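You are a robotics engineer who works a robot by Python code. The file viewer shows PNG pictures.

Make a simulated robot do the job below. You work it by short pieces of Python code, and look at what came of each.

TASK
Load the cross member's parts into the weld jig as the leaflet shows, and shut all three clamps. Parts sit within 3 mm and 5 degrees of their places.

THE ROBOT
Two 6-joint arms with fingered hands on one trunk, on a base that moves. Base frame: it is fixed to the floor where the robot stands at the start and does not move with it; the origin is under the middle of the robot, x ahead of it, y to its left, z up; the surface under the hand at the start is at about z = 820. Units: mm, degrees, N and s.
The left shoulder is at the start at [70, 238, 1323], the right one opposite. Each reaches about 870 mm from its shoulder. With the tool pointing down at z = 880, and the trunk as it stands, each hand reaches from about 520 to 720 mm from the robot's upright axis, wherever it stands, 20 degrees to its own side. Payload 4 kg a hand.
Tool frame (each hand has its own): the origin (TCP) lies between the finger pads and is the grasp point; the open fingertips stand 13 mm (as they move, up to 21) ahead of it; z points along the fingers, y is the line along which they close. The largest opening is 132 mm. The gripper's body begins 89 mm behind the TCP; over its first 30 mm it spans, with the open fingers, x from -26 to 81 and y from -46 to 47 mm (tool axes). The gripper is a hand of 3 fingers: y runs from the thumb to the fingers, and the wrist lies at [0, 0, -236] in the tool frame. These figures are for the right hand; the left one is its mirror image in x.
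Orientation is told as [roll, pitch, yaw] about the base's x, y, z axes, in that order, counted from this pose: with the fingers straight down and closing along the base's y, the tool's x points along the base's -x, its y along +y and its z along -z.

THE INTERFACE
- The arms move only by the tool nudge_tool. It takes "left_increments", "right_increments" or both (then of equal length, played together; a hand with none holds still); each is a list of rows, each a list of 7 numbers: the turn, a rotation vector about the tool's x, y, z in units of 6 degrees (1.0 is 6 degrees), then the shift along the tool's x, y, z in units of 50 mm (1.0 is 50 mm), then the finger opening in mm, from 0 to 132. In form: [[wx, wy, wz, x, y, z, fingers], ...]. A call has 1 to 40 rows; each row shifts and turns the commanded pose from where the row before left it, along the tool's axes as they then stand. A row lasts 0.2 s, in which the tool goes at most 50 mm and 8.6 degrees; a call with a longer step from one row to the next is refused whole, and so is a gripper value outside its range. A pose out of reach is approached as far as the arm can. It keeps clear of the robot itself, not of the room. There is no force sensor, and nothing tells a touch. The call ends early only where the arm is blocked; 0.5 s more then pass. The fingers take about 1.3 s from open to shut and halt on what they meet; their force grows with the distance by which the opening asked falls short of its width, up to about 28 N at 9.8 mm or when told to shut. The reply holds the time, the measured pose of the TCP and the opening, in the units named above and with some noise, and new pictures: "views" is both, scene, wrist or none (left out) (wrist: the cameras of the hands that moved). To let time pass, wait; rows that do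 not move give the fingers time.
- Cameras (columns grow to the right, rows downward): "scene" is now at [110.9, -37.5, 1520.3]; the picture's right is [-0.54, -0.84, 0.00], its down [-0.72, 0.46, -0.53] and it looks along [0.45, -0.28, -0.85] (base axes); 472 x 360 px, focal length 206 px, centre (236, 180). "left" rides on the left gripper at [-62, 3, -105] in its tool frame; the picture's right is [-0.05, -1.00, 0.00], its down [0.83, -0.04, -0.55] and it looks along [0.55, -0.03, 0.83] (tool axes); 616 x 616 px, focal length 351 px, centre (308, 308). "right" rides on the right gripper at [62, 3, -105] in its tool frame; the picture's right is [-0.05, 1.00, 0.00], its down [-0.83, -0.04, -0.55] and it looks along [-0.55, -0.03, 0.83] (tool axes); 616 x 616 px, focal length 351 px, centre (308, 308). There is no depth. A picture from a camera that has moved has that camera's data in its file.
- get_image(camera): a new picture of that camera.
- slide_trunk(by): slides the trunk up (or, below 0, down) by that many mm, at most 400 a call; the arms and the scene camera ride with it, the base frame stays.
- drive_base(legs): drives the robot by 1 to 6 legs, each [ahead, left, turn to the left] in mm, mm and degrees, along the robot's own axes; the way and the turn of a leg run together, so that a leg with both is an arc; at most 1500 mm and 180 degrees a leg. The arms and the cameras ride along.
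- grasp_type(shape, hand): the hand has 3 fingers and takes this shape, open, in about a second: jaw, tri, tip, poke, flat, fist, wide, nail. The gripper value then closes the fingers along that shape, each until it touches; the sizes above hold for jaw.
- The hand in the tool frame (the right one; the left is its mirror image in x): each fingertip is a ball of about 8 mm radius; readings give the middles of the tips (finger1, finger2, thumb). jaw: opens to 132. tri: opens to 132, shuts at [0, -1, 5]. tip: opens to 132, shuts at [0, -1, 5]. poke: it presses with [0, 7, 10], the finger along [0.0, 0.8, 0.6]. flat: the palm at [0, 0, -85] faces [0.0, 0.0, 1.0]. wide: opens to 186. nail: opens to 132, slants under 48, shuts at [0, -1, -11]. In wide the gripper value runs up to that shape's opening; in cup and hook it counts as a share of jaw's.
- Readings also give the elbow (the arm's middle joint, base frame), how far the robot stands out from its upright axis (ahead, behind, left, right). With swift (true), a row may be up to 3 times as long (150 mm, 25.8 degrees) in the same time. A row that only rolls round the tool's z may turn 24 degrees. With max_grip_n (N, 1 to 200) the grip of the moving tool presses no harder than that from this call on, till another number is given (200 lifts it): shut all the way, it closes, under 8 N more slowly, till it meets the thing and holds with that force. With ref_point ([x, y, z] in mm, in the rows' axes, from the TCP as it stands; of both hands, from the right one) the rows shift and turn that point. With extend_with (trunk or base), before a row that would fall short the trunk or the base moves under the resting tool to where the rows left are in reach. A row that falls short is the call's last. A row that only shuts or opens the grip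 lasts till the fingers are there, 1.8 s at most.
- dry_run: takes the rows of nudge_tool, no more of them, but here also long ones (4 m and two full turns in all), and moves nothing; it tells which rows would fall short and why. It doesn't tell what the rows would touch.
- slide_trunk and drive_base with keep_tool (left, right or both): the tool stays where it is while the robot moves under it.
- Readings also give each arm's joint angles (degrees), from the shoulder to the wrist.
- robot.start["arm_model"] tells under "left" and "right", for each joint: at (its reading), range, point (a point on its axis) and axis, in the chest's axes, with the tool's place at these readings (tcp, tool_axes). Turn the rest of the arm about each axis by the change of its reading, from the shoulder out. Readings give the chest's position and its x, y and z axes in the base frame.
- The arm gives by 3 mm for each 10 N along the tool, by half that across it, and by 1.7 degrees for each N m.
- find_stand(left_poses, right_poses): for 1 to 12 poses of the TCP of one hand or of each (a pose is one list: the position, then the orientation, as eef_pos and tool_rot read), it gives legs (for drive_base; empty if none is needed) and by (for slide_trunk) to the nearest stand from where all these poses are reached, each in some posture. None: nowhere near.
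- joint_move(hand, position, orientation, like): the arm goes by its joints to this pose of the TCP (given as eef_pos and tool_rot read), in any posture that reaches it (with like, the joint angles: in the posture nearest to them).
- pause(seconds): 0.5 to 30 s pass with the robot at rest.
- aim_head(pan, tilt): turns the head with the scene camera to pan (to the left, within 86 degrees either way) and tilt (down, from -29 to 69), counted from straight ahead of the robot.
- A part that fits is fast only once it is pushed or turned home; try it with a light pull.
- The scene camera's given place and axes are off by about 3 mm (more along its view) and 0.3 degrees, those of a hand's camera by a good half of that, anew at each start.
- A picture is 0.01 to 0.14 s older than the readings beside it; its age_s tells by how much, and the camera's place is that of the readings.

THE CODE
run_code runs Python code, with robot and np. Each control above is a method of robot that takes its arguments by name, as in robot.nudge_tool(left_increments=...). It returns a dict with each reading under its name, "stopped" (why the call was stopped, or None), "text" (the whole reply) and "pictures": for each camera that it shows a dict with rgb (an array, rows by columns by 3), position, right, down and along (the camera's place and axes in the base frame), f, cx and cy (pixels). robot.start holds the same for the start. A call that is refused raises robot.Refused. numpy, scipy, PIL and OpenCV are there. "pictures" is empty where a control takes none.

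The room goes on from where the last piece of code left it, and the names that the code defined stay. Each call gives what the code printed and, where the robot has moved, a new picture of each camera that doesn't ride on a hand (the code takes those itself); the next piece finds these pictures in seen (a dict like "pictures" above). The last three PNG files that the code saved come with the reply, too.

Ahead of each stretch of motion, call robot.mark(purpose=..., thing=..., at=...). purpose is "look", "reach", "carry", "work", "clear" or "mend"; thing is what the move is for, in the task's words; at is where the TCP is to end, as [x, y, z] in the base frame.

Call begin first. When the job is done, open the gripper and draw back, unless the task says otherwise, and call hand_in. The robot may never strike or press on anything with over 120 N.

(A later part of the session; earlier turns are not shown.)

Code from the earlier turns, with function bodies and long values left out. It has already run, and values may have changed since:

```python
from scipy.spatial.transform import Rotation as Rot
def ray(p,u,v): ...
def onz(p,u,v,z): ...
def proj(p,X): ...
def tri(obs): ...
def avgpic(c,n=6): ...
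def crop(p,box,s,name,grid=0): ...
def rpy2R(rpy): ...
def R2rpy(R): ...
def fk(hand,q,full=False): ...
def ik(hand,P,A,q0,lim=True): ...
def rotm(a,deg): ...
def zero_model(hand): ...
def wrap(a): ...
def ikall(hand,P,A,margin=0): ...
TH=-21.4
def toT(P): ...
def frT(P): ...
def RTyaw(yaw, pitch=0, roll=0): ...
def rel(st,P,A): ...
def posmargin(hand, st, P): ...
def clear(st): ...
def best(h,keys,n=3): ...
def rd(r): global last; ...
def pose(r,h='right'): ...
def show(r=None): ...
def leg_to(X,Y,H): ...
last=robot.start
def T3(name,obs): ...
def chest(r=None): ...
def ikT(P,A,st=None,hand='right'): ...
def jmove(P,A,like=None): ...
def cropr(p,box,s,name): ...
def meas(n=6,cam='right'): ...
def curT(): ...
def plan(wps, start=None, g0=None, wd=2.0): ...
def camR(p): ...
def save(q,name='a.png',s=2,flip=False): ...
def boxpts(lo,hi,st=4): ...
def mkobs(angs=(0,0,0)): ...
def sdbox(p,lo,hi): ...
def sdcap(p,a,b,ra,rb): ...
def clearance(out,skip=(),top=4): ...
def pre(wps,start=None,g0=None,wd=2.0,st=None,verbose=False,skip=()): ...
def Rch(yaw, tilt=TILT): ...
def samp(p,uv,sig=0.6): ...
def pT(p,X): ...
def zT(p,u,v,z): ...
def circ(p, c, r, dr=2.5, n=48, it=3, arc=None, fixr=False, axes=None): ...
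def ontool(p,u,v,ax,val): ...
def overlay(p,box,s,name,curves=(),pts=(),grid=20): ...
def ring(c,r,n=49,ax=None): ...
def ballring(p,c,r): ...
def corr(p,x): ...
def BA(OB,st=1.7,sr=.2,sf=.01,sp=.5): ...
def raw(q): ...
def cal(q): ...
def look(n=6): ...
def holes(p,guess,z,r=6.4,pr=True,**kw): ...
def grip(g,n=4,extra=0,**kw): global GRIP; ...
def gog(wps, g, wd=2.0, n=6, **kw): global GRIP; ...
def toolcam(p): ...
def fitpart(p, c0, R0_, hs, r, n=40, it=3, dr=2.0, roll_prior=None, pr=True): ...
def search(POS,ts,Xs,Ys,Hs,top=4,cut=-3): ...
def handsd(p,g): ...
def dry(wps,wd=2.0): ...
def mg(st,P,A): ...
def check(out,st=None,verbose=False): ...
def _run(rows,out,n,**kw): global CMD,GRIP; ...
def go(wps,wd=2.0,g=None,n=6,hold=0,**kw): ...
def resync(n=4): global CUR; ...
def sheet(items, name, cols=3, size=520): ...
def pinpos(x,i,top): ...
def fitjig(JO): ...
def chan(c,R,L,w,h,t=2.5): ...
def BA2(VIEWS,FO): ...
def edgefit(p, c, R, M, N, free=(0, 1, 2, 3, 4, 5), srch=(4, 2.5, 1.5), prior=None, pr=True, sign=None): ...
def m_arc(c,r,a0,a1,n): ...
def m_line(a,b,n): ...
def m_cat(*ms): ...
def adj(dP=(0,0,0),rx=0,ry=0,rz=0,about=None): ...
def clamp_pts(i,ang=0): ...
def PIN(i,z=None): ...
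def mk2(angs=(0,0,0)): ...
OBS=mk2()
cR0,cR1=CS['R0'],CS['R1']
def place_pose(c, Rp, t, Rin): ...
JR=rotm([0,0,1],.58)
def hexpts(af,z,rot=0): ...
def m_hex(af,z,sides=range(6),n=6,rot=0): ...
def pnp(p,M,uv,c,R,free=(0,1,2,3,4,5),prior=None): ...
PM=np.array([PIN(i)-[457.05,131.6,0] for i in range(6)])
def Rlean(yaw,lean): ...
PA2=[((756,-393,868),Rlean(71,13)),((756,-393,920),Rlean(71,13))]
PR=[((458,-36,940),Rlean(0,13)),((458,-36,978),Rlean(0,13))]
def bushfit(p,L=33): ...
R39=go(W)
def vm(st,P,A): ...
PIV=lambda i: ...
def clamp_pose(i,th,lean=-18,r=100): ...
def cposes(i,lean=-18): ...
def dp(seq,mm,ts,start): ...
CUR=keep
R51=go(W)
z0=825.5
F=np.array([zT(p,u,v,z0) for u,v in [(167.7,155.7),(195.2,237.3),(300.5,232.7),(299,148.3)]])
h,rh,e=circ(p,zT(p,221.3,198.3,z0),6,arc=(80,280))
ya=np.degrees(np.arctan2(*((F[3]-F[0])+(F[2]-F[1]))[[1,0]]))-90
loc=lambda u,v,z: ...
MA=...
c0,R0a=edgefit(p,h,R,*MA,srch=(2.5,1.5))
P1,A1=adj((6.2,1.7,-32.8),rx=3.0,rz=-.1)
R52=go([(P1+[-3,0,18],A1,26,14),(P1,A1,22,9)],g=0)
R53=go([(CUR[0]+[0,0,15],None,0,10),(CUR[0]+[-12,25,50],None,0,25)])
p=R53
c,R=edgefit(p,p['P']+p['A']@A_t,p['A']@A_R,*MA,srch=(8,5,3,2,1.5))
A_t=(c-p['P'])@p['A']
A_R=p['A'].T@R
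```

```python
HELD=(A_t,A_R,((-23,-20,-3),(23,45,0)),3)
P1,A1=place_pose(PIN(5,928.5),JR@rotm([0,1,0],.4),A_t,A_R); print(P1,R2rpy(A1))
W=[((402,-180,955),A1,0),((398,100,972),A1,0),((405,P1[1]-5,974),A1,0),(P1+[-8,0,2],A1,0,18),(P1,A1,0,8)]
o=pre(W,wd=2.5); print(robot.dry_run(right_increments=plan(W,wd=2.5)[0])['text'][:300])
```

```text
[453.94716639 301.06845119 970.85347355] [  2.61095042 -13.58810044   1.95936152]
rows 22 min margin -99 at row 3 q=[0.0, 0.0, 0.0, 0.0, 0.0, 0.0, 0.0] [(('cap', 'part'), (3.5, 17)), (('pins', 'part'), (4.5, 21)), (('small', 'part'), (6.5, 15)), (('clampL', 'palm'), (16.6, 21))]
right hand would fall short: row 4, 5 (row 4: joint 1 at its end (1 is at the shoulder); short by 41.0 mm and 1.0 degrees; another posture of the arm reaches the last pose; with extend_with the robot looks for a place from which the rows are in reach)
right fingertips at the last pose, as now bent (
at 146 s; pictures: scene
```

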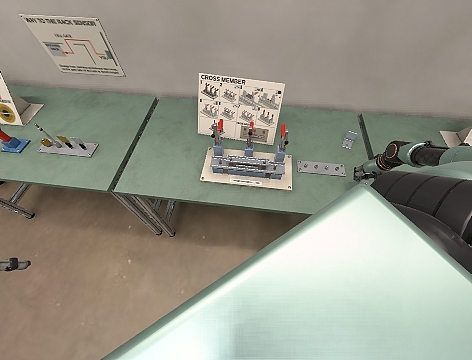

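```python
W=[((452,-215,915),A1,0),((400,-70,945),A1,0),((398,100,970),A1,0),((402,P1[1]+2,974),A1,0,38),(P1+[-12,1,2],A1,0,16),(P1,A1,0,8)]
o=pre(W,wd=2,verbose=True); print(robot.dry_run(right_increments=plan(W,wd=2)[0])['text'][:300])
```

```text
[ 444. -342.  918.] [  3. -13.  -3.] [-39.  70.   0.  62.  97. -34. -86.] 27
[ 446. -312.  918.] [  3. -13.  -2.] [-38.  70.   0.  66.  90. -35. -79.] 28
[ 448. -271.  916.] [  3. -13.  -0.] [-34.  68.   0.  72.  79. -37. -70.] 32
[ 449. -231.  916.] [  3. -13.   1.] [-30.  65.   0.  76.  69. -42. -64.] 36
[ 443. -191.  920.] [  3. -14.   2.] [-28.  63.   0.  82.  61. -46. -57.] 38
[ 430. -153.  928.] [  3. -14.   2.] [-27.  62.   0.  89.  55. -50. -49.] 39
[ 416. -115.  936.] [  3. -14.   2.] [-24.  58.   0.  94.  48. -57. -44.] 42
[405. -77. 943.] [  3. -14.   2.] [-20.  53.   0.  99.  42. -64. -42.] 45
[400. -37. 950.] [  3. -14.   2.] [-14.  45.   0. 101.  36. -72. -43.] 43
[399.   3. 956.] [  3. -14.   2.] [ -8.  37.   0. 101.  29. -79. -45.] 36
[399.  44. 962.] [  3. -14.   2.] [ -2.  29.   0. 100.  22. -84. -47.] 31
[398.  84. 967.] [  3. -14.   2.] [  3.  22.   0.  98.  15. -88. -50.] 27
[399. 123. 970.] [  3. -14.   2.] [  8.  15.   0.  95.   9. -90. -52.] 25
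[399. 160. 971.] [  3. -14.   2.] [ 12.   9.   0.  90.   3. -90. -53.] 25
[400. 197. 972.] [  3. -14.   2.] [ 17.   4.   0.  85.  -2. -89. -53.] 25
[401. 234. 973.] [  3. -14.   2.] [ 21.   0.   0.  79.  -6. -88. -53.] 18
[402. 271. 973.] [  3. -14.   2.] [ 26.  -3.   0.  72. -10. -86. -51.] 13
[407. 295. 974.] [  3. -14.   2.] [ 31.  -5.   0.  65. -11. -83. -50.] 11
[420. 303. 973.] [  3. -14.   2.] [ 34.  -4.   0.  59. -11. -81. -49.] 11
[435. 302. 973.] [  3. -14.   2.] [ 36.  -3.   0.  55.  -9. -80. -50.] 13
[446. 302. 972.] [  3. -14.   2.] [ 39.  -2.   0.  51.  -9. -78. -50.] 15
[452. 301. 971.] [  3. -14.   2.] [ 40.  -2.   0.  49.  -8. -77. -50.] 15
[454. 301. 971.] [  3. -14.   2.] [ 40.  -2.   0.  49.  -8. -77. -50.] 16
rows 23 min margin 11 at row 17 q=[31.0, -5.0, 0.0, 65.0, -11.0, -83.0, -50.0] [(('pins', 'part'), (4.5, 22)), (('small', 'part'), (8.2, 15)), (('cap', 'part'), (9.0, 17)), (('clampL', 'palm'), (16.6, 22))]
every row is in reach
right fingertips at the last pose, as now bent (base frame): [[524.0, 124.0, 966.0], [547.0, 116.0, 971.0], [531.0, 107.0, 969.0]]
at 146 s; pictures: scene
```

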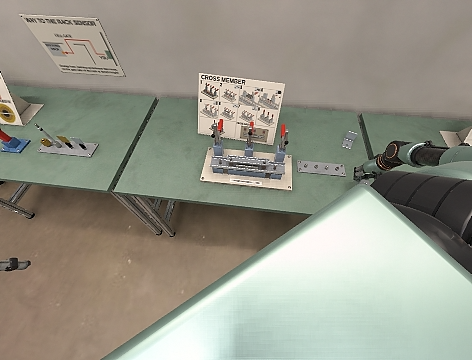

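```python
OBS['long']=np.vstack([boxpts((457+s*26-1.4,-38.4,892),(457+s*26+1.4,301.6,911),4) for s in (-1,1)])
W=[((450,-220,915),A1,0),((390,-80,948),A1,0),((390,100,972),A1,0),((398,P1[1]+2,976),A1,0,38),(P1+[-12,1,3],A1,0,16),(P1,A1,0,8)]
R54=go(W); p=R54
c,R=edgefit(p,p['P']+p['A']@A_t,p['A']@A_R,*MA,srch=(5,3,2,1.5)); print(((c-p['P'])@p['A']).round(2))
cv=[(ring(PIN(i),1.7),(0,255,255)) for i in range(6)]
overlay(p,(0,100,400,420),3.6,'a.png',cv,pts=c+MA[0][::3]@R.T)
```

```text
rows 23 min margin 10 at row 17 q=[31.0, -5.0, 0.0, 65.0, -11.0, -84.0, -50.0] [(('pins', 'part'), (4.5, 22)), (('cap', 'part'), (9.8, 22)), (('small', 'part'), (13.7, 15))]
t 152.1 stopped None | T pos [454.4 300.5 971.4] rpyT [  2.9 -13.6   1.8] w 0.6 q [39.2, -1.5, 0.0, 50.8, -7.6, -77.6, -50.3] | base [-213.   59.] 40.4 chest z 1462.6
  cam-derived [454.4 300.4 971.7] [  2.81 -13.56   1.8 ] err [ 0.5 -0.7  0.9] reading err [ 0.4 -0.6  0.5] [ 0.19  0.03 -0.11]
fit [455.8  255.89 928.96] [0.17 0.41 0.2 ] n 107 / 108 med px 0.25
[ 10.07 -46.54  39.35]
at 152 s; pictures: scene, a.png
```

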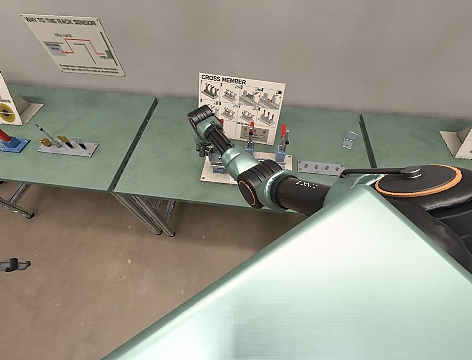

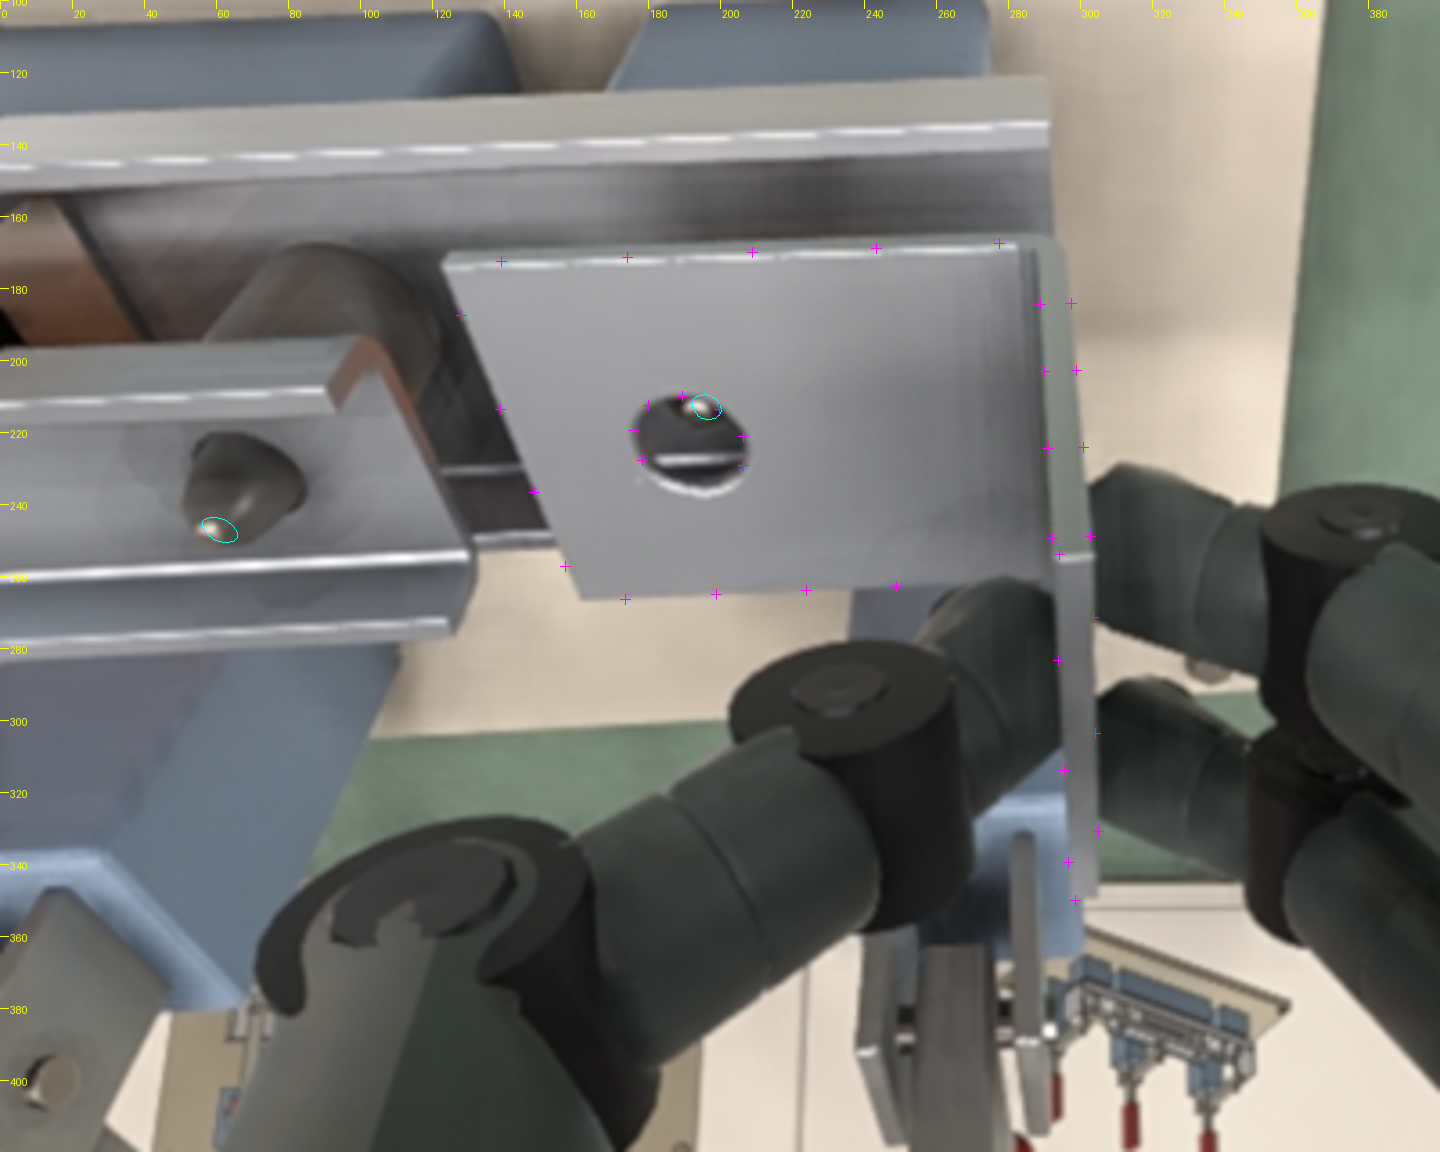

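```python
cj,Rj=pnp(p,PM[[4,5]],[(57.7,247.3),(193.7,213.3)],(457.05,131.6,0),np.eye(3),free=(0,1,2),prior=np.array([5,5,1.]))
pin=cj+Rj@PM[5]; d=pin-c; print(pin,d)
P1,A1=adj((d[0],d[1],-3),rz=.35,rx=-.15,about=c-p['P'])
R55=go([(P1,A1,0,4),(P1+[0,0,-27.3],A1,0,6)]); p=R55
c,R=edgefit(p,p['P']+p['A']@A_t,p['A']@A_R,*MA,srch=(4,3,2,1.5)); print(((c-p['P'])@p['A']).round(2))
overlay(p,(0,100,400,420),3.2,'a.png',cv)
```

```text
pnp [4.5695e+02 1.3045e+02 1.4000e-01] [0. 0. 0.] res 0.23
[455.68356992 255.44522973 921.13917418] [-0.11752625 -0.44066426 -7.82117321]
rows 8 min margin 16 at row 1 q=[40.0, -1.0, 0.0, 49.0, -8.0, -76.0, -50.0] [(('pins', 'part'), (-1.4, 7)), (('long', 'part'), (-0.2, 7)), (('cap', 'part'), (9.4, 1))]
t 154.1 stopped None | T pos [454.  300.8 941.6] rpyT [  2.7 -13.5   2.3] w 0.5 q [40.2, -1.4, 0.0, 43.5, -7.7, -71.4, -49.9] | base [-213.   59.] 40.4 chest z 1462.6
  cam-derived [452.7 300.6 941.6] [  2.76 -13.51   2.2 ] err [-1.1  0.1  0.8] reading err [0.2 0.3 0.8] [ 0.13  0.08 -0.01]
fit [455.46 255.96 897.78] [0.11 0.72 0.43] n 98 / 108 med px 0.3
[  9.16 -46.68  40.63]
at 154 s; pictures: scene, a.png
```

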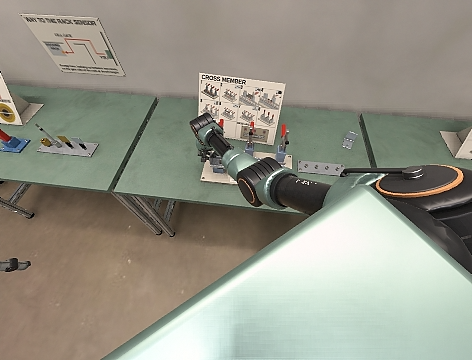

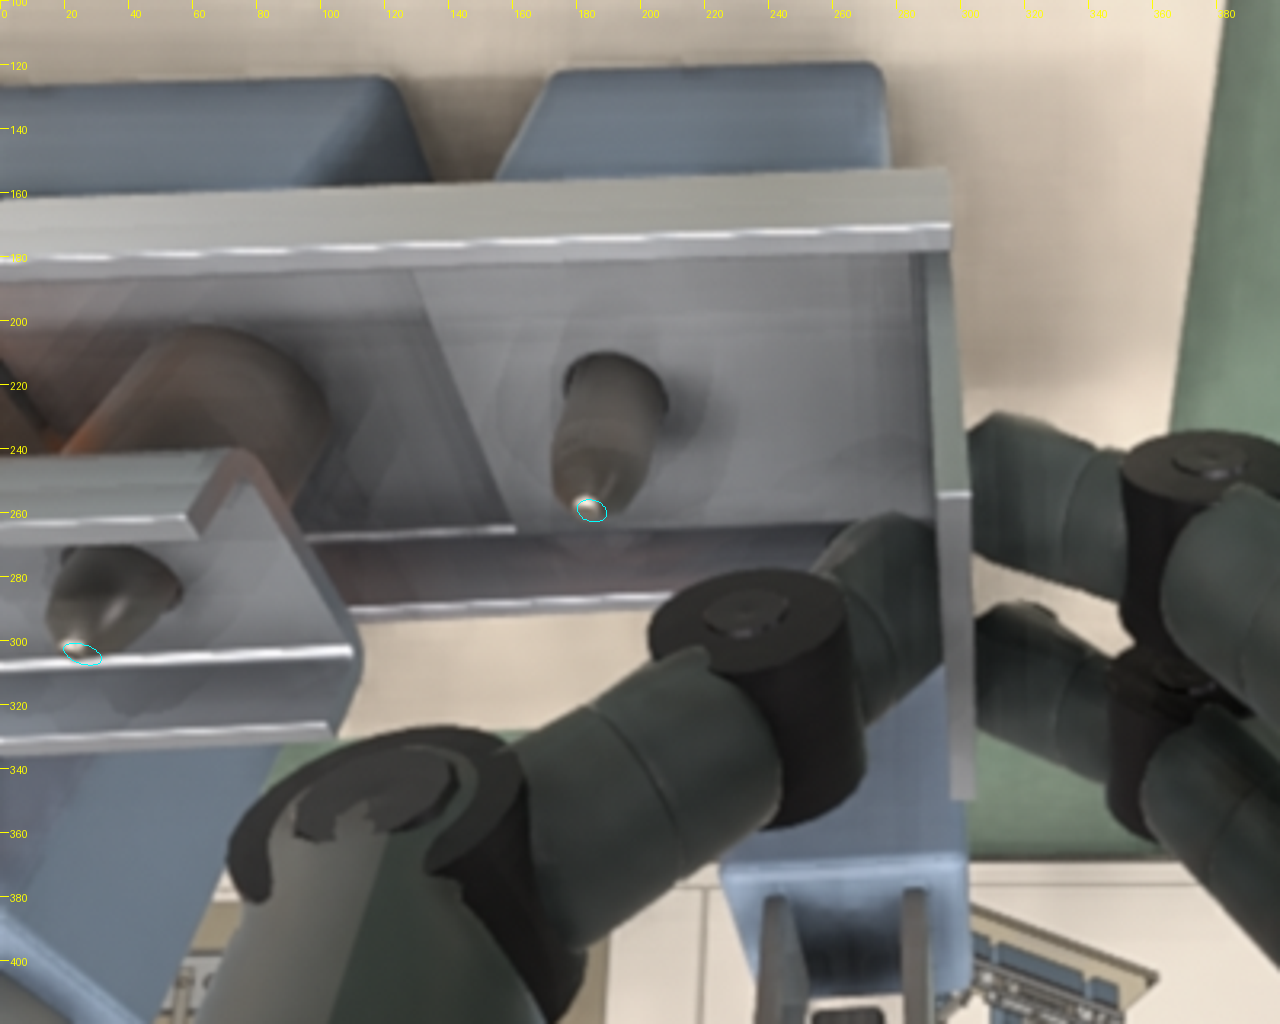

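```python
HELD=None
robot.mark(purpose='clear',thing='first angle',at=frT(CUR[0]+[-45,0,25]).tolist())
keep=CUR; R56=_run([[0,0,0,0,0,0,22]],None,4); CUR=keep; p=R56
c,R=edgefit(p,c,R,*MA,srch=(5,3,2,1.5)); print(((c-p['P'])@p['A']).round(2)); ANG1=(c,R)
overlay(p,(0,100,400,420),2.5,'a.png',cv,pts=c+MA[0][::3]@R.T)
OBS['angL']=boxpts((432,298.5,895),(478,301.6,950),4)
Gf=np.array(np.meshgrid(np.arange(-60,141,10),np.arange(-260,21,10),np.arange(40,69,2),[141],indexing='ij')).reshape(4,-1).T.astype(float); Gf=Gf[clear(Gf)]
TR=[((600,-250,925),Rlean(45,13)),((450,-130,965),Rlean(15,13)),((415,-40,975),Rlean(0,13))]
for name,PP in [('a2+R',PA2+PR+TR),('a2+R+cR',PA2+PR+TR+cposes(0)),('cR+cM',cposes(0)+cposes(1)),('cM+cL',cposes(2)+cposes(1))]:
    m=np.min([vm(Gf,*x) for x in PP],0); i=np.argsort(-m)[:3]; print(name,Gf[i].tolist(),m[i].round(1),[round(mg(Gf[i[0]],*x)) for x in PP])
G2=np.array(np.meshgrid(np.arange(-160,141,20),np.arange(-200,401,20),np.arange(20,89,4),[41,91,141,170],indexing='ij')).reshape(4,-1).T.astype(float); G2=G2[clear(G2)]
for lean in (-10,-18,-26):
    PP=cposes(0,lean)+cposes(1,lean)+cposes(2,lean); m=np.min([vm(G2,*x) for x in PP],0); i=np.argsort(-m)[:3]; print('all clamps',lean,G2[i].tolist(),m[i].round(1),[round(mg(G2[i[0]],*x)) for x in PP])
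```

```text
t 155.5 stopped None | T pos [453.8 300.4 941.8] rpyT [  2.7 -13.5   2.3] w 23.6 q [40.2, -1.4, 0.0, 43.5, -7.7, -71.4, -50.0] | base [-213.   59.] 40.4 chest z 1462.6
fit [455.57 256.12 897.47] [0.24 0.44 0.42] n 96 / 108 med px 0.29
[  8.97 -46.11  41.14]
a2+R [[0.0, -260.0, 62.0, 141.0], [0.0, -240.0, 60.0, 141.0], [0.0, -250.0, 60.0, 141.0]] [5.8 3.3 2.6] [5, 14, 19, 14, 6, 20, 6]
a2+R+cR [[0.0, -260.0, 64.0, 141.0], [0.0, -240.0, 62.0, 141.0], [0.0, -250.0, 62.0, 141.0]] [-12.2 -14.2 -14.9] [3, 13, 20, 13, -6, 19, 11, 13, 19, 19, 25, -2, -12]
cR+cM [[-50.0, -70.0, 62.0, 141.0], [-50.0, -50.0, 60.0, 141.0], [-60.0, 20.0, 52.0, 141.0]] [3.7 2.9 2.6] [19, 23, 4, 7, 24, 20, 14, 4, 23, 28, 13, 4]
cM+cL [[-30.0, 10.0, 68.0, 141.0], [-30.0, 20.0, 66.0, 141.0], [-40.0, 20.0, 68.0, 141.0]] [ 1.3 -1.6 -1.7] [15, 6, 22, 25, 10, 1, 22, 25, 5, 22, 25, 22]
all clamps -10 [[0.0, 380.0, 20.0, 170.0], [-20.0, 340.0, 24.0, 170.0], [-40.0, 300.0, 28.0, 170.0]] [-2.1 -5.5 -7.2] [19, 1, 25, -1, 19, 13, 16, 24, 38, 31, 31, 25, 15, 24, 25, 13, 2, -2]
all clamps -18 [[20.0, 320.0, 20.0, 170.0], [100.0, -140.0, 72.0, 170.0], [60.0, -40.0, 60.0, 170.0]] [-27.8 -28.8 -31.8] [16, 5, 33, 7, 17, 10, 12, 19, 25, 27, 29, 24, 12, -2, 12, -7, -20, -28]
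all clamps -26 [[60.0, 40.0, 52.0, 170.0], [100.0, -40.0, 60.0, 170.0], [80.0, 20.0, 52.0, 170.0]] [-45.8 -49.8 -51. ] [18, 21, -3, 11, 12, 8, 7, 12, 17, 21, -21, -35, 7, -99, 16, -7, -35, -46]
at 156 s; pictures: scene, a.png
```

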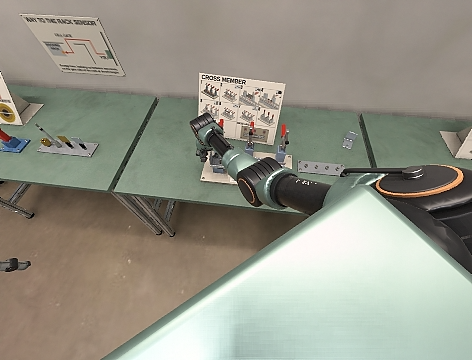

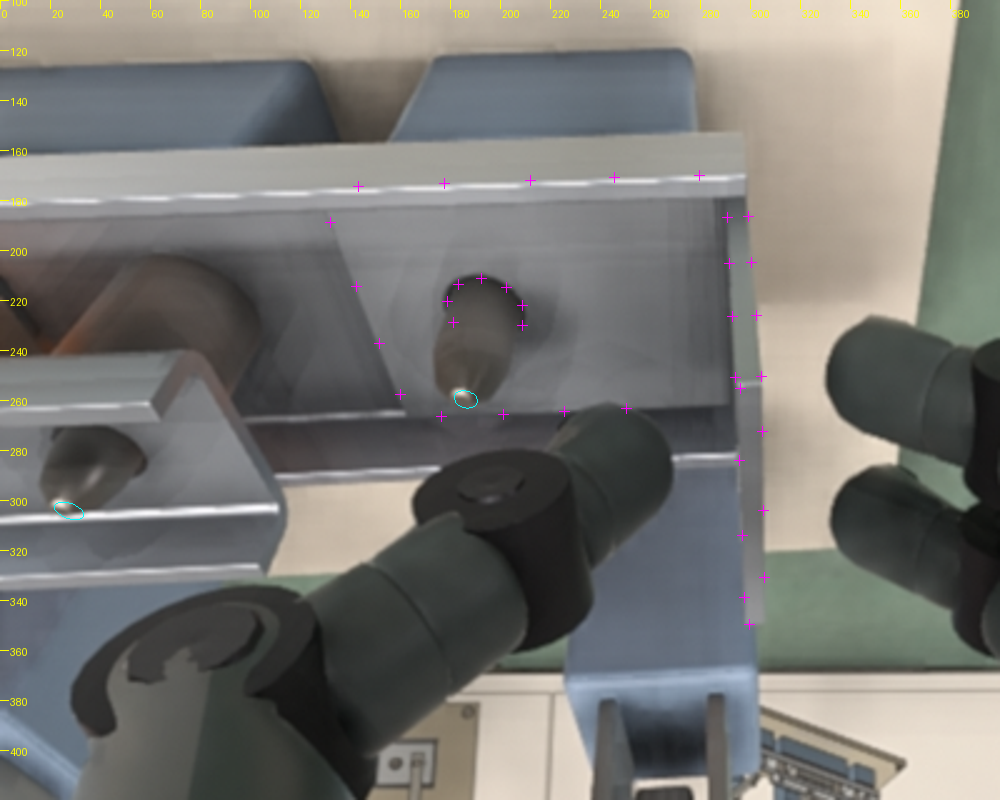

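```python
Gf=np.array(np.meshgrid(np.arange(-80,101,10),np.arange(-400,-179,10),np.arange(48,77,2),[141],indexing='ij')).reshape(4,-1).T.astype(float); Gf=Gf[clear(Gf)]
TR=[((700,-340,912),Rlean(60,13)),((600,-240,915),Rlean(40,13)),((490,-150,945),Rlean(15,13)),((455,-90,972),Rlean(0,13))]
PA2=[((755,-396,868),Rlean(71,13)),((753,-402,900),Rlean(71,13))]
PP=PA2+PR+TR
m=np.min([vm(Gf,*x) for x in PP],0); i=np.argsort(-m)[:6]
for j in i: print(Gf[j],m[j].round(1),[round(mg(Gf[j],*x)) for x in PP])
print(T3('a2 hole',[(cR0,159.7,274.7),(R39,217,444),(R51,329.7,421.5)]),T3('a2 topA',[(R39,160,538.3),(R51,298,485.5),(cR0,119.7,304.5)]),T3('a2 topB',[(R39,223.7,546),(R51,341.3,488.5),(cR0,149,321)]))
```

```text
[ -10. -400.   68.  141.] 14.9 [17, 20, 17, 16, 17, 33, 24, 15]
[ -10. -370.   66.  141.] 14.7 [16, 20, 16, 16, 16, 31, 25, 15]
[ -10. -390.   68.  141.] 14.7 [17, 19, 18, 16, 15, 31, 25, 15]
[ -10. -380.   66.  141.] 14.6 [16, 21, 15, 15, 17, 33, 24, 15]
[   0. -400.   68.  141.] 14.6 [23, 19, 15, 15, 16, 33, 24, 15]
[ -10. -360.   66.  141.] 14.4 [15, 19, 17, 15, 15, 29, 25, 15]
a2 hole [ 715.8 -378.6  824.8] [[-0.1, 0.2], [-1.0, 0.2], [0.7, -0.4]]
a2 topA [ 749.1 -414.7  875.7] [[-0.7, -0.2], [1.4, -0.6], [-1.0, 0.1]]
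a2 topB [ 765.  -372.   875.8] [[-0.4, 0.5], [0.3, -0.4], [-0.1, 0.0]]
[ 715.76030742 -378.61395389  824.78032923] [ 749.07980632 -414.67038609  875.74787423] [ 764.97894097 -371.97002859  875.83748232]
at 156 s; pictures: none, as the robot has not moved
```

```python
stD=[-10,-325,64,141]; print([round(mg(stD,*x)) for x in PP])
def Rang(yaw): return rotm([0,0,1],yaw)@rotm([1,0,0],3)@Rlean(0,13)
b=last['robot x, y, heading']; stNow=[*toT([b[0],b[1],0])[:2],b[2]-TH]
def ride(P,A,s0,s1):
    D=rotm([0,0,1],s1[2]-s0[2]); return np.array([s1[0],s1[1],0])+D@(np.array(P,float)-[s0[0],s0[1],0]),D@A
Ph,Ah=ride((754,-400,905),Rang(71.7),stD,stNow); print(Ph,R2rpy(Ah))
W=[(CUR[0]+[-5,0,24],None,22,12),((405,285,975),None,24),((398,100,972),Rang(5),28),((402,-70,948),Rang(20),30),((452,-220,915),Rang(38),32),(Ph,Ah,34)]
o=pre(W,g0=22); print(robot.dry_run(right_increments=plan(W,g0=22)[0])['text'][:100])
robot.mark(purpose='reach',thing='second angle',at=frT([756.5,-394.5,868]).tolist())
R57=go(W)
```

```text
[12, 20, 17, 15, 13, 26, 27, 15]
[ 457.51065833 -315.3705359   905.        ] [  3.07876245 -12.98187246  47.40774554]
rows 20 min margin 14 at row 3 q=[31.0, -2.0, 0.0, 65.0, -8.0, -83.0, -51.0] [(('angL', 'fing'), (8.6, 2)), (('clampL', 'palm'), (15.5, 0)), (('pins', 'fing'), (22.7, 0)), (('long', 'fing'), (25.0, 0))]
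every row is in reach
right fingertips at the last pose, as now bent (base frame): [[293.0, -449.0, 
rows 20 min margin 14 at row 3 q=[31.0, -2.0, 0.0, 65.0, -8.0, -83.0, -51.0] [(('angL', 'fing'), (8.6, 2)), (('clampL', 'palm'), (15.5, 0)), (('pins', 'fing'), (22.7, 0))]
t 160.8 stopped None | T pos [ 458.  -314.7  907.2] rpyT [  2.8 -13.   47.4] w 34.5 q [-14.6, 61.1, 0.0, 43.0, 96.0, -54.9, -154.0] | base [-213.   59.] 40.4 chest z 1461.9
  cam-derived [ 456.5 -315.3  906.2] [  2.94 -12.85  47.41] err [-1.1  0.   1.2] reading err [0.5 0.7 2.2] [-0.19 -0.01 -0.03]
at 161 s; pictures: scene
```

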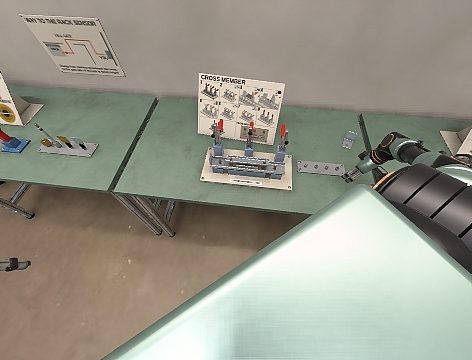

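```python
l=leg_to(*stD[:3]); print(l)
rd(robot.drive_base(legs=[l])); show()
R58=resync(); p=R58; save(p)
R_a2=rotm([0,0,1],-110.4)
MA2=m_cat(m_arc((0,0,0),6.4,-120,120,20),m_line((-21,-20,0),(21,-20,0),12),m_line((-23,-18,0),(-23,25,0),12),m_line((23,-18,0),(23,38,0),14),
         m_line((23,42,5),(23,42,50),12),m_line((23,45,5),(23,45,50),12),m_line((-21,42,52),(21,42,52),10),m_line((-21,45,52),(21,45,52),10),m_line((23,42.5,52),(23,44.5,52),3),m_line((-23,42.5,52),(-23,44.5,52),3))
c,R=edgefit(p,(715.8,-378.6,825),R_a2,*MA2,srch=(6,4,2,1.5),free=(0,1,2,5))
overlay(p,(230,100,500,330),4,'b.png',pts=c+MA2[0][::2]@R.T)
```

```text
[-180.71772291354137, -398.3604835386288, 23.6]
t 164.0 stopped None | T pos [ 752.9 -400.2  907.3] rpyT [  2.9 -12.9  71.1] w 34.5 q [-14.7, 61.2, 0.0, 43.1, 96.1, -54.9, -154.0] | base [ -11. -325.] 63.6 chest z 1461.6
fit [ 715.4  -379.43  825.9 ] [   0.      0.   -109.97] n 106 / 108 med px 0.36
at 164 s; pictures: scene, a.png, b.png
```

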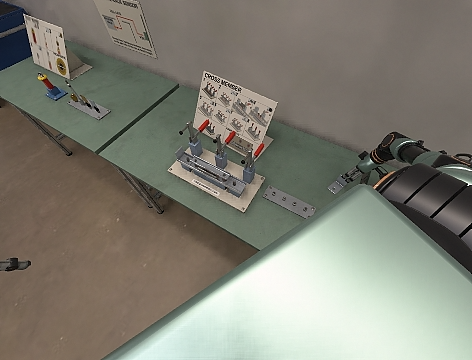

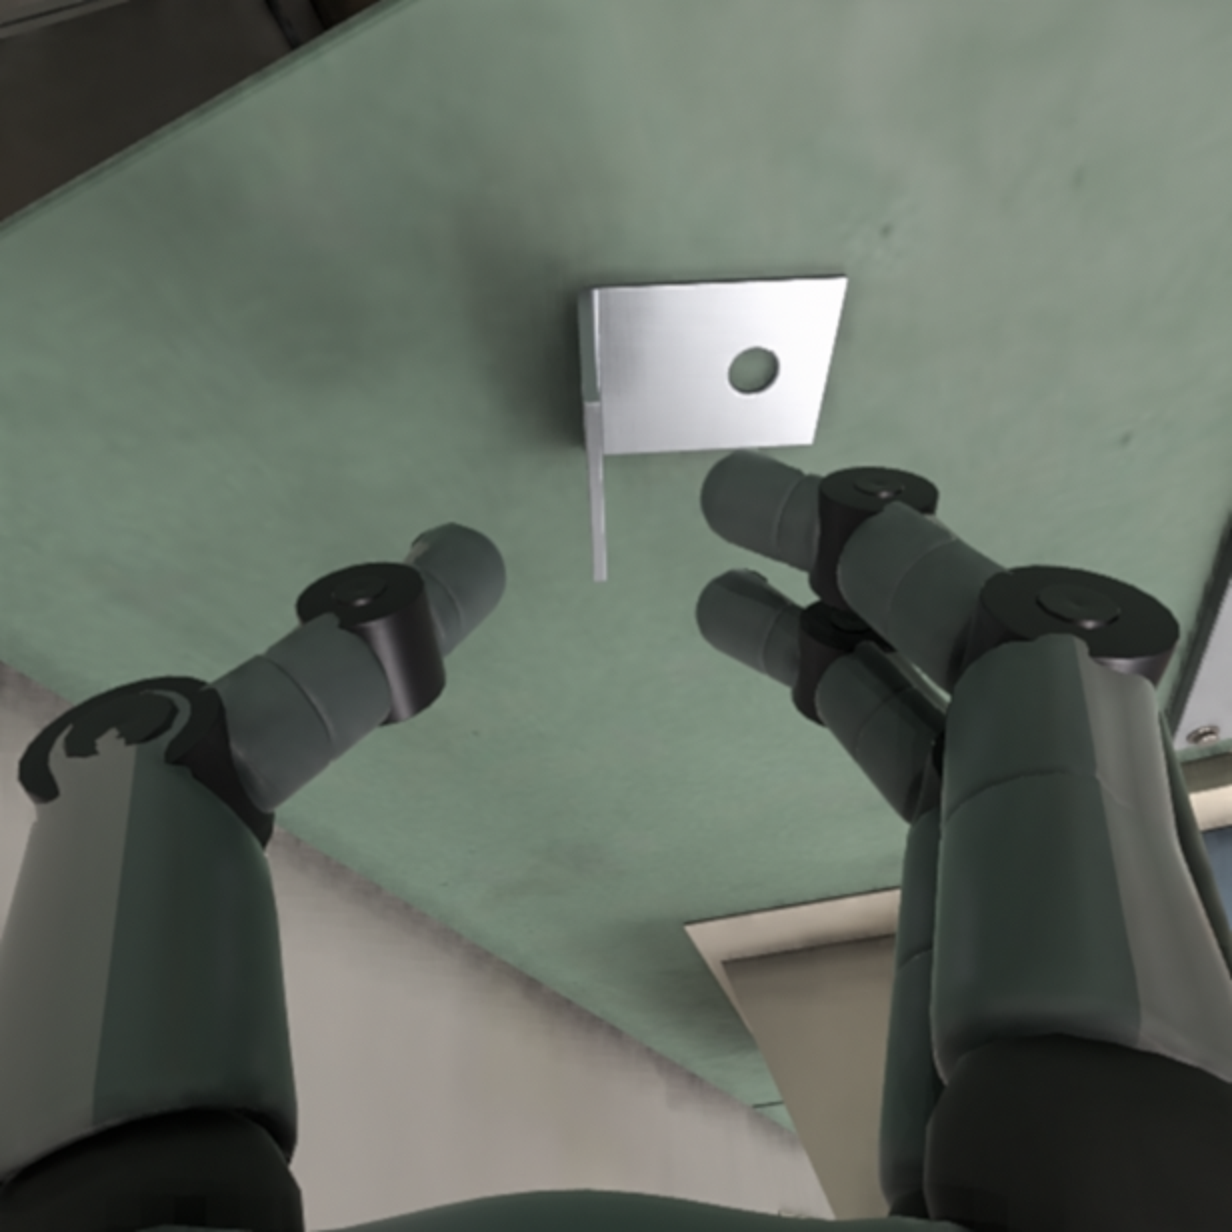

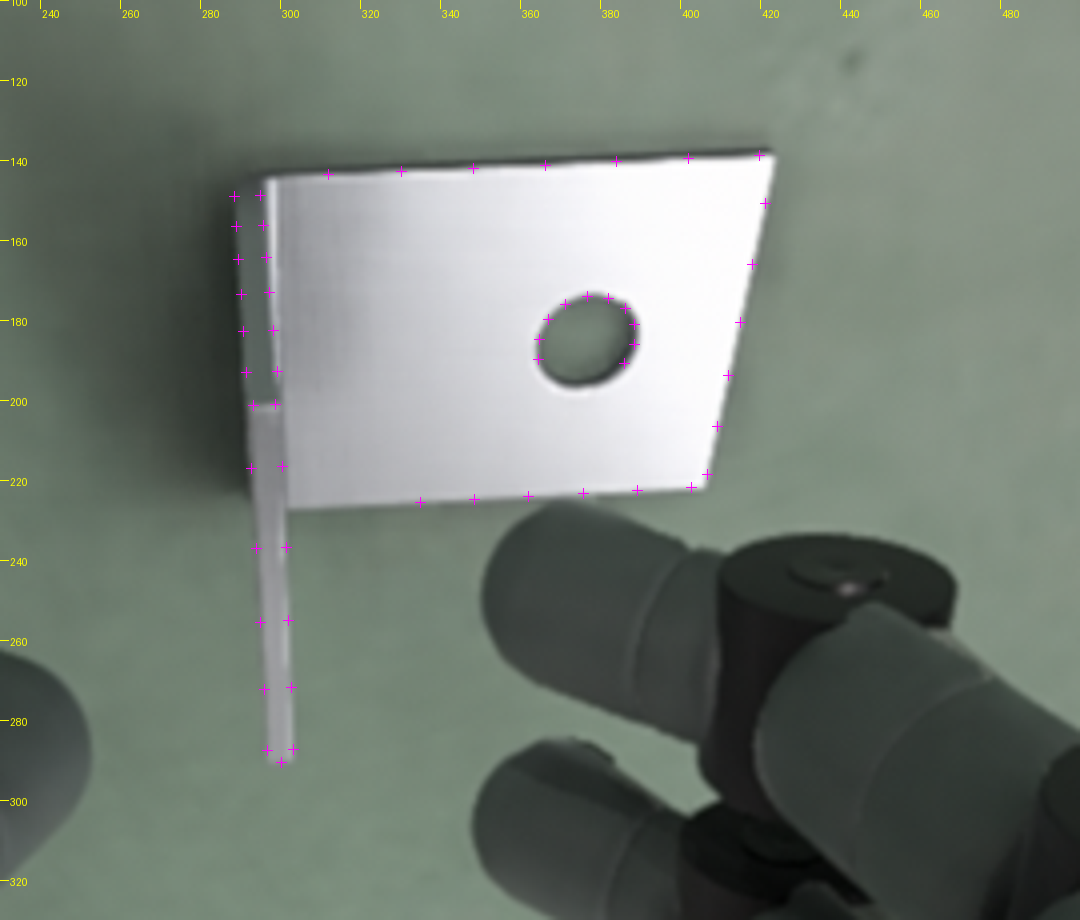

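```python
gp=c+R@[0,43.5,39]; A1=rotm([0,0,1],.3)@CUR[1]; P1=gp-A1@[-1,-1.0,4.5]+(CUR[0]-p['P']); print(P1,P1-CUR[0])
R59=go([(P1-A1[:,2]*20,A1,26,14),(P1,A1,22,9)],g=0); p=R59; print(p['tips'].tolist())
c,R=edgefit(p,c,R,*MA2,srch=(6,3,2,1.5)); A_t=(c-p['P'])@p['A']; A_R=p['A'].T@R; print(A_t)
overlay(p,(220,120,520,420),3.5,'a.png',pts=c+MA2[0][::2]@R.T)
```

```text
[ 754.67076075 -395.09003826  868.67784198] [  1.50560496   5.90864031 -39.05159589]
rows 6 min margin 5 at row 5 q=[7.0, 53.0, 0.0, 21.0, 84.0, -57.0, -167.0] []
t 167.0 stopped None | T pos [ 754.4 -393.6  868. ] rpyT [  2.9 -12.9  71.1] w 0.1 q [4.5, 53.2, 0.0, 22.6, 84.9, -57.1, -165.9] | base [ -11. -325.] 63.6 chest z 1462.2
  cam-derived [ 755.3 -394.1  867. ] [  2.85 -12.91  71.13] err [ 0.6  1.  -1.7] reading err [-0.3  1.5 -0.7] [ 0.01 -0.03 -0.25]
[[11.5, 6.7, 5.1], [-12.2, 6.6, 5.4], [-0.2, -7.6, 4.1]]
fit [ 714.99 -379.27  823.78] [-1.0000e-02  3.5000e-01 -1.0842e+02] n 96 / 108 med px 0.32
[ 8.67420348 40.74322294 44.46076582]
at 167 s; pictures: scene, a.png
```

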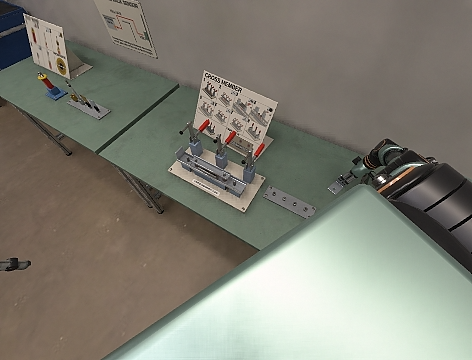

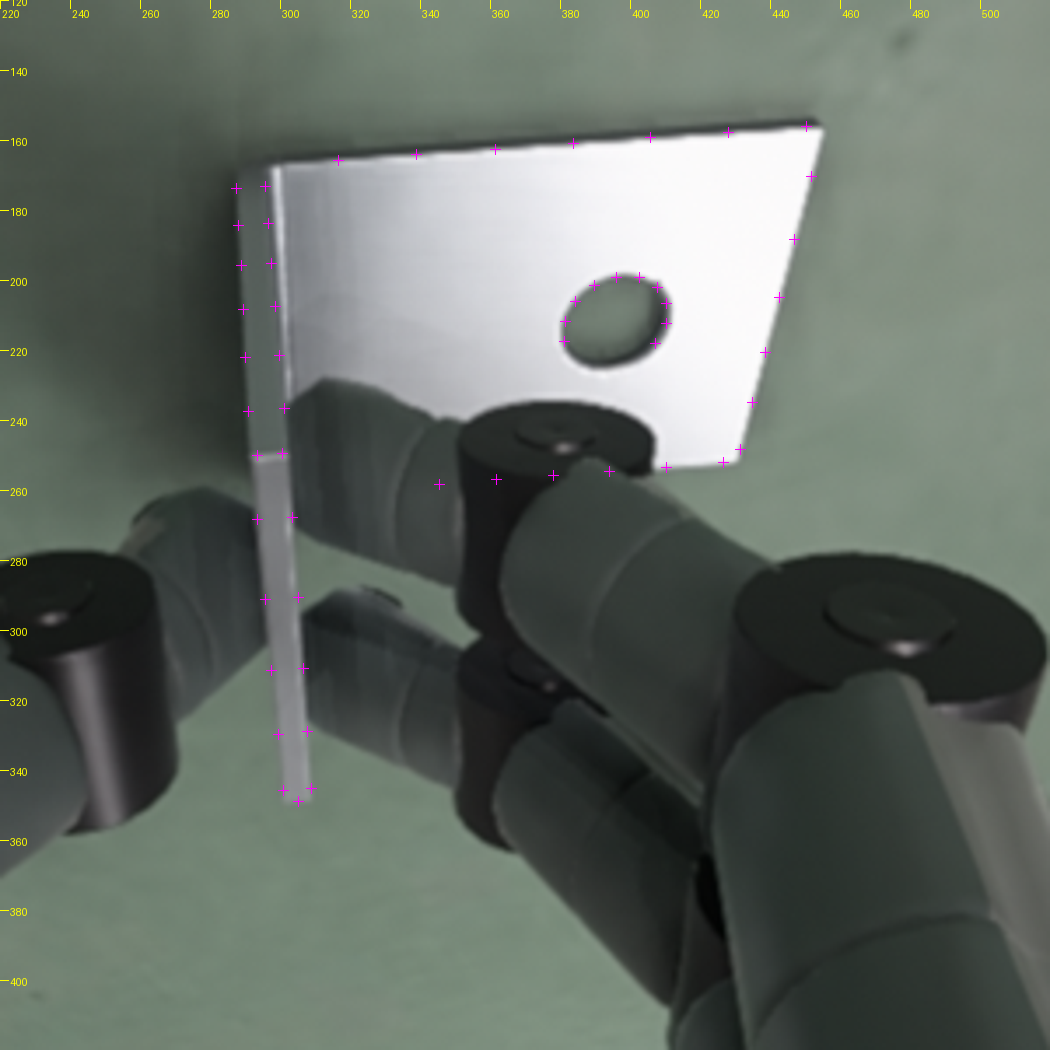

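```python
import inspect
HELD=(A_t,A_R,((-23,-20,-3),(23,45,0)),3)
Ph,Ah=place_pose(PIN(0,928.5), JR@rotm([0,0,1],180), A_t, A_R)
print(Ph,R2rpy(Ah), PIN(0))
P0,A0=CUR
print('part now',P0+A0@A_t, Rot.from_matrix(A0@A_R).as_euler('xyz',degrees=True))
W=[(P0+[0,0,22],None,0,14),((700,-340,915),rotm([0,0,1],60)@Ah,0,38),((600,-240,925),rotm([0,0,1],40)@Ah,0,42),((495,-160,955),rotm([0,0,1],15)@Ah,0,42),((457,-95,975),Ah,0,36),(Ph,Ah,0,22)]
out=pre(W,verbose=True)
print(list(OBS.keys()))
for P,A,g in out: print((P+A@A_t).round(0))
p=look(); save(p)
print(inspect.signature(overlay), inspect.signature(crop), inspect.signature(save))
```

```text
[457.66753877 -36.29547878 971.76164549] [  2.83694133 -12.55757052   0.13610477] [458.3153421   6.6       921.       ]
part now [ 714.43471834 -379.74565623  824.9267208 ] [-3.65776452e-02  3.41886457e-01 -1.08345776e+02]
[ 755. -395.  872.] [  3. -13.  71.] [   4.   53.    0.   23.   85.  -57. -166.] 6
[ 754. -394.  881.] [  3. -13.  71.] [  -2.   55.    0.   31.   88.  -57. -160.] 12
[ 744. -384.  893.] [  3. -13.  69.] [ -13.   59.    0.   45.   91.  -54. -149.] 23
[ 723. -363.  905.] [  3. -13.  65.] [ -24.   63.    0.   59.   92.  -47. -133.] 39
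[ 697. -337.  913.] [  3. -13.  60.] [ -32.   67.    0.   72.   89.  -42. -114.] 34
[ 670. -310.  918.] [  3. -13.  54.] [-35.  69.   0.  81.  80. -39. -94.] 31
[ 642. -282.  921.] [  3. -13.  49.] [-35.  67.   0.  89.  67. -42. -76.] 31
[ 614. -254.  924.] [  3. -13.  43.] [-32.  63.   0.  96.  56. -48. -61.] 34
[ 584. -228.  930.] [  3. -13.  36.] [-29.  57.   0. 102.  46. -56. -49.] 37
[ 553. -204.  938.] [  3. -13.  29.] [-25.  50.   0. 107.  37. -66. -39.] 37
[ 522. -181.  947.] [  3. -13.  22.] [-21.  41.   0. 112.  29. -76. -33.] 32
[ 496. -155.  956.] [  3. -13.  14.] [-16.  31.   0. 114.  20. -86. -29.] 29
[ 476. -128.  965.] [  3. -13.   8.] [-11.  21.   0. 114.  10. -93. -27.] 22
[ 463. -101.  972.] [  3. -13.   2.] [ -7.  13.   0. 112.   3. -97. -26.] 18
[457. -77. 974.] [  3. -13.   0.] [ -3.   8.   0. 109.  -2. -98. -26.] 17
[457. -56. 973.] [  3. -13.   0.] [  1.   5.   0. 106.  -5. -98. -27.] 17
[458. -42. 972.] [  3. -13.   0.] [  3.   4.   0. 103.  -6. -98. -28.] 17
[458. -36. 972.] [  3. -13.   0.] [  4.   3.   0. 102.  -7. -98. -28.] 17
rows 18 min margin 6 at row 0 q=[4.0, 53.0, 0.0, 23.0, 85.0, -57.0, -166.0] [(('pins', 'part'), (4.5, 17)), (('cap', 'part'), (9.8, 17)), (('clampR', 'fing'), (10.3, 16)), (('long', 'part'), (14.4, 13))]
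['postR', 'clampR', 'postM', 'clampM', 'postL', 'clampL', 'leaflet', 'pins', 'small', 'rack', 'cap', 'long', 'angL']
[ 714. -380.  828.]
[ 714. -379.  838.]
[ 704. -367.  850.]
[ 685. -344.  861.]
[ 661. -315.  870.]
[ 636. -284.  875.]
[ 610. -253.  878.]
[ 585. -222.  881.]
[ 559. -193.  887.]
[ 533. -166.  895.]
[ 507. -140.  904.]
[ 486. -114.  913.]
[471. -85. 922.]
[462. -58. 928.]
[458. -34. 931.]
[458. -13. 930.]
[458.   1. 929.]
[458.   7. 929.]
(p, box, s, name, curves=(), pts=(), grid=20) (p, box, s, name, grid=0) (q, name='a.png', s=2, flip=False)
at 167 s; pictures: a.png
```

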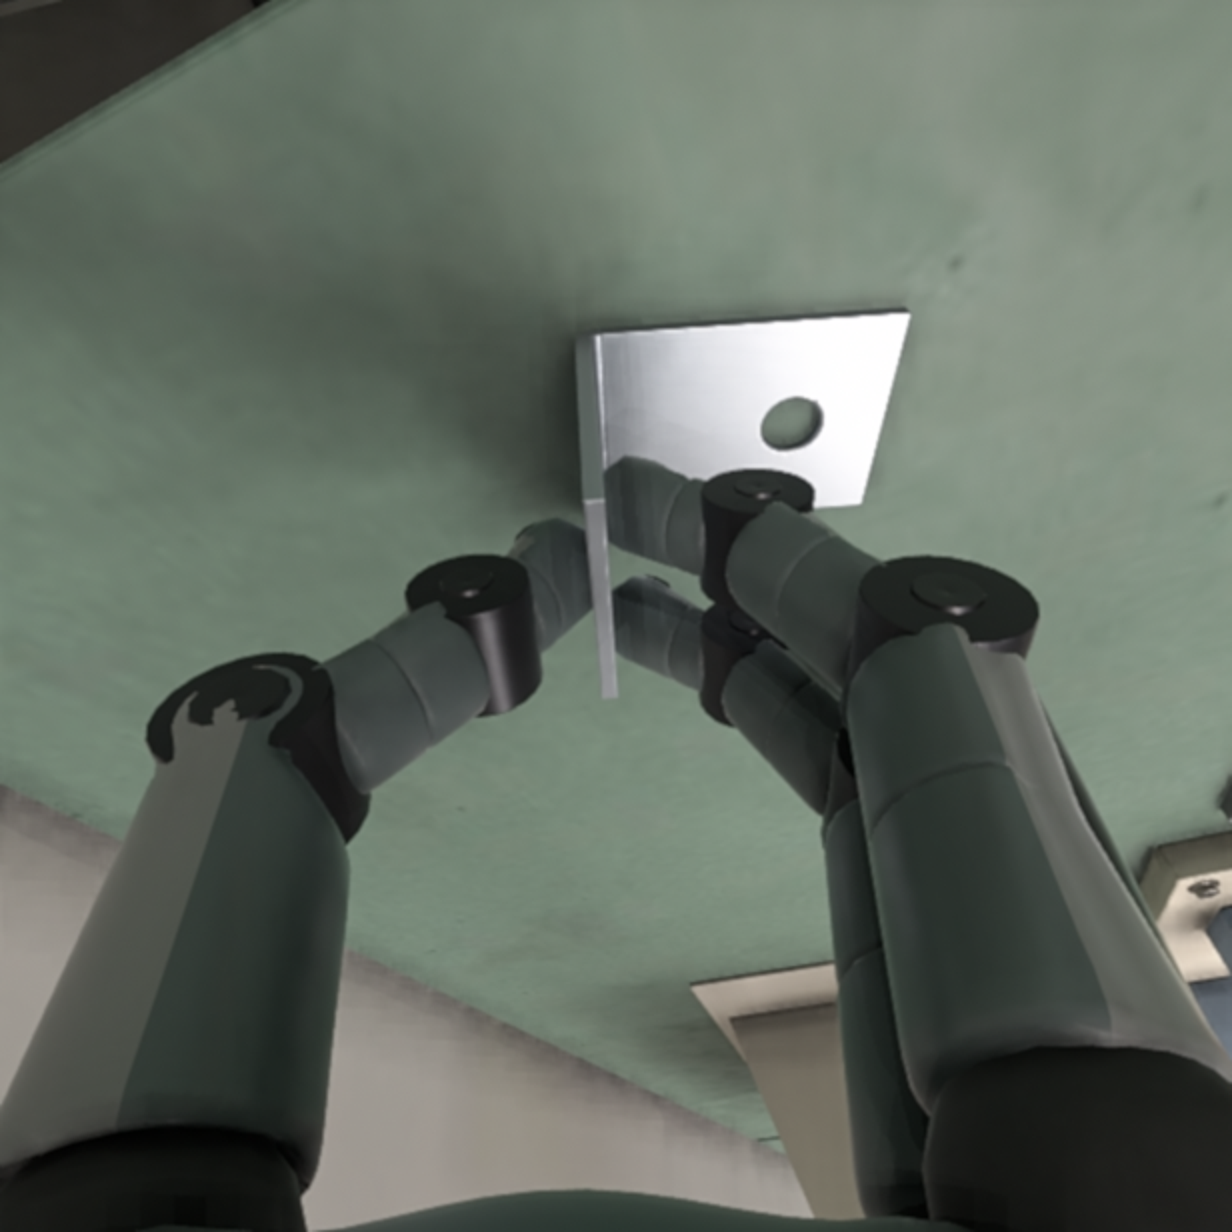

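```python
robot.mark(purpose='carry',thing='second angle to the right end pin',at=frT(Ph+[0,0,-31]).tolist())
W=[(P0+[0,0,22],None,0,14),((700,-340,915),rotm([0,0,1],60)@Ah,0,38),((600,-240,927),rotm([0,0,1],40)@Ah,0,42),((495,-160,958),rotm([0,0,1],15)@Ah,0,42),((458,-95,978),Ah,0,36),(Ph+[0,-16,4],Ah,0,24)]
p=go(W); save(p)
c,R=edgefit(p,p['P']+p['A']@A_t,p['A']@A_R,*MA2)
print('in hand',p['A'].T@(c-p['P']),A_t)
```

```text
rows 17 min margin 6 at row 0 q=[6.0, 53.0, 0.0, 22.0, 84.0, -57.0, -166.0] [(('pins', 'part'), (8.5, 16)), (('clampR', 'fing'), (9.6, 16)), (('long', 'part'), (17.5, 13))]
t 170.9 stopped None | T pos [452.1 -53.8 977.9] rpyT [  3.  -12.8   0.1] w 0.1 q [0.4, 4.7, 0.0, 107.2, -5.4, -99.2, -27.6] | base [ -11. -325.] 63.6 chest z 1463.1
  cam-derived [453.5 -53.8 979.5] [  2.85 -12.76   0.29] err [-4.1 -1.5  3.7] reading err [-5.6 -1.5  2.1] [ 0.02 -0.2   0.16]
fit [452.51 -11.85 935.68] [   2.13   -0.46 -178.85] n 51 / 108 med px 0.28
in hand [10.46075387 39.81944482 44.57655077] [ 8.67420348 40.74322294 44.46076582]
at 171 s; pictures: scene, a.png
```

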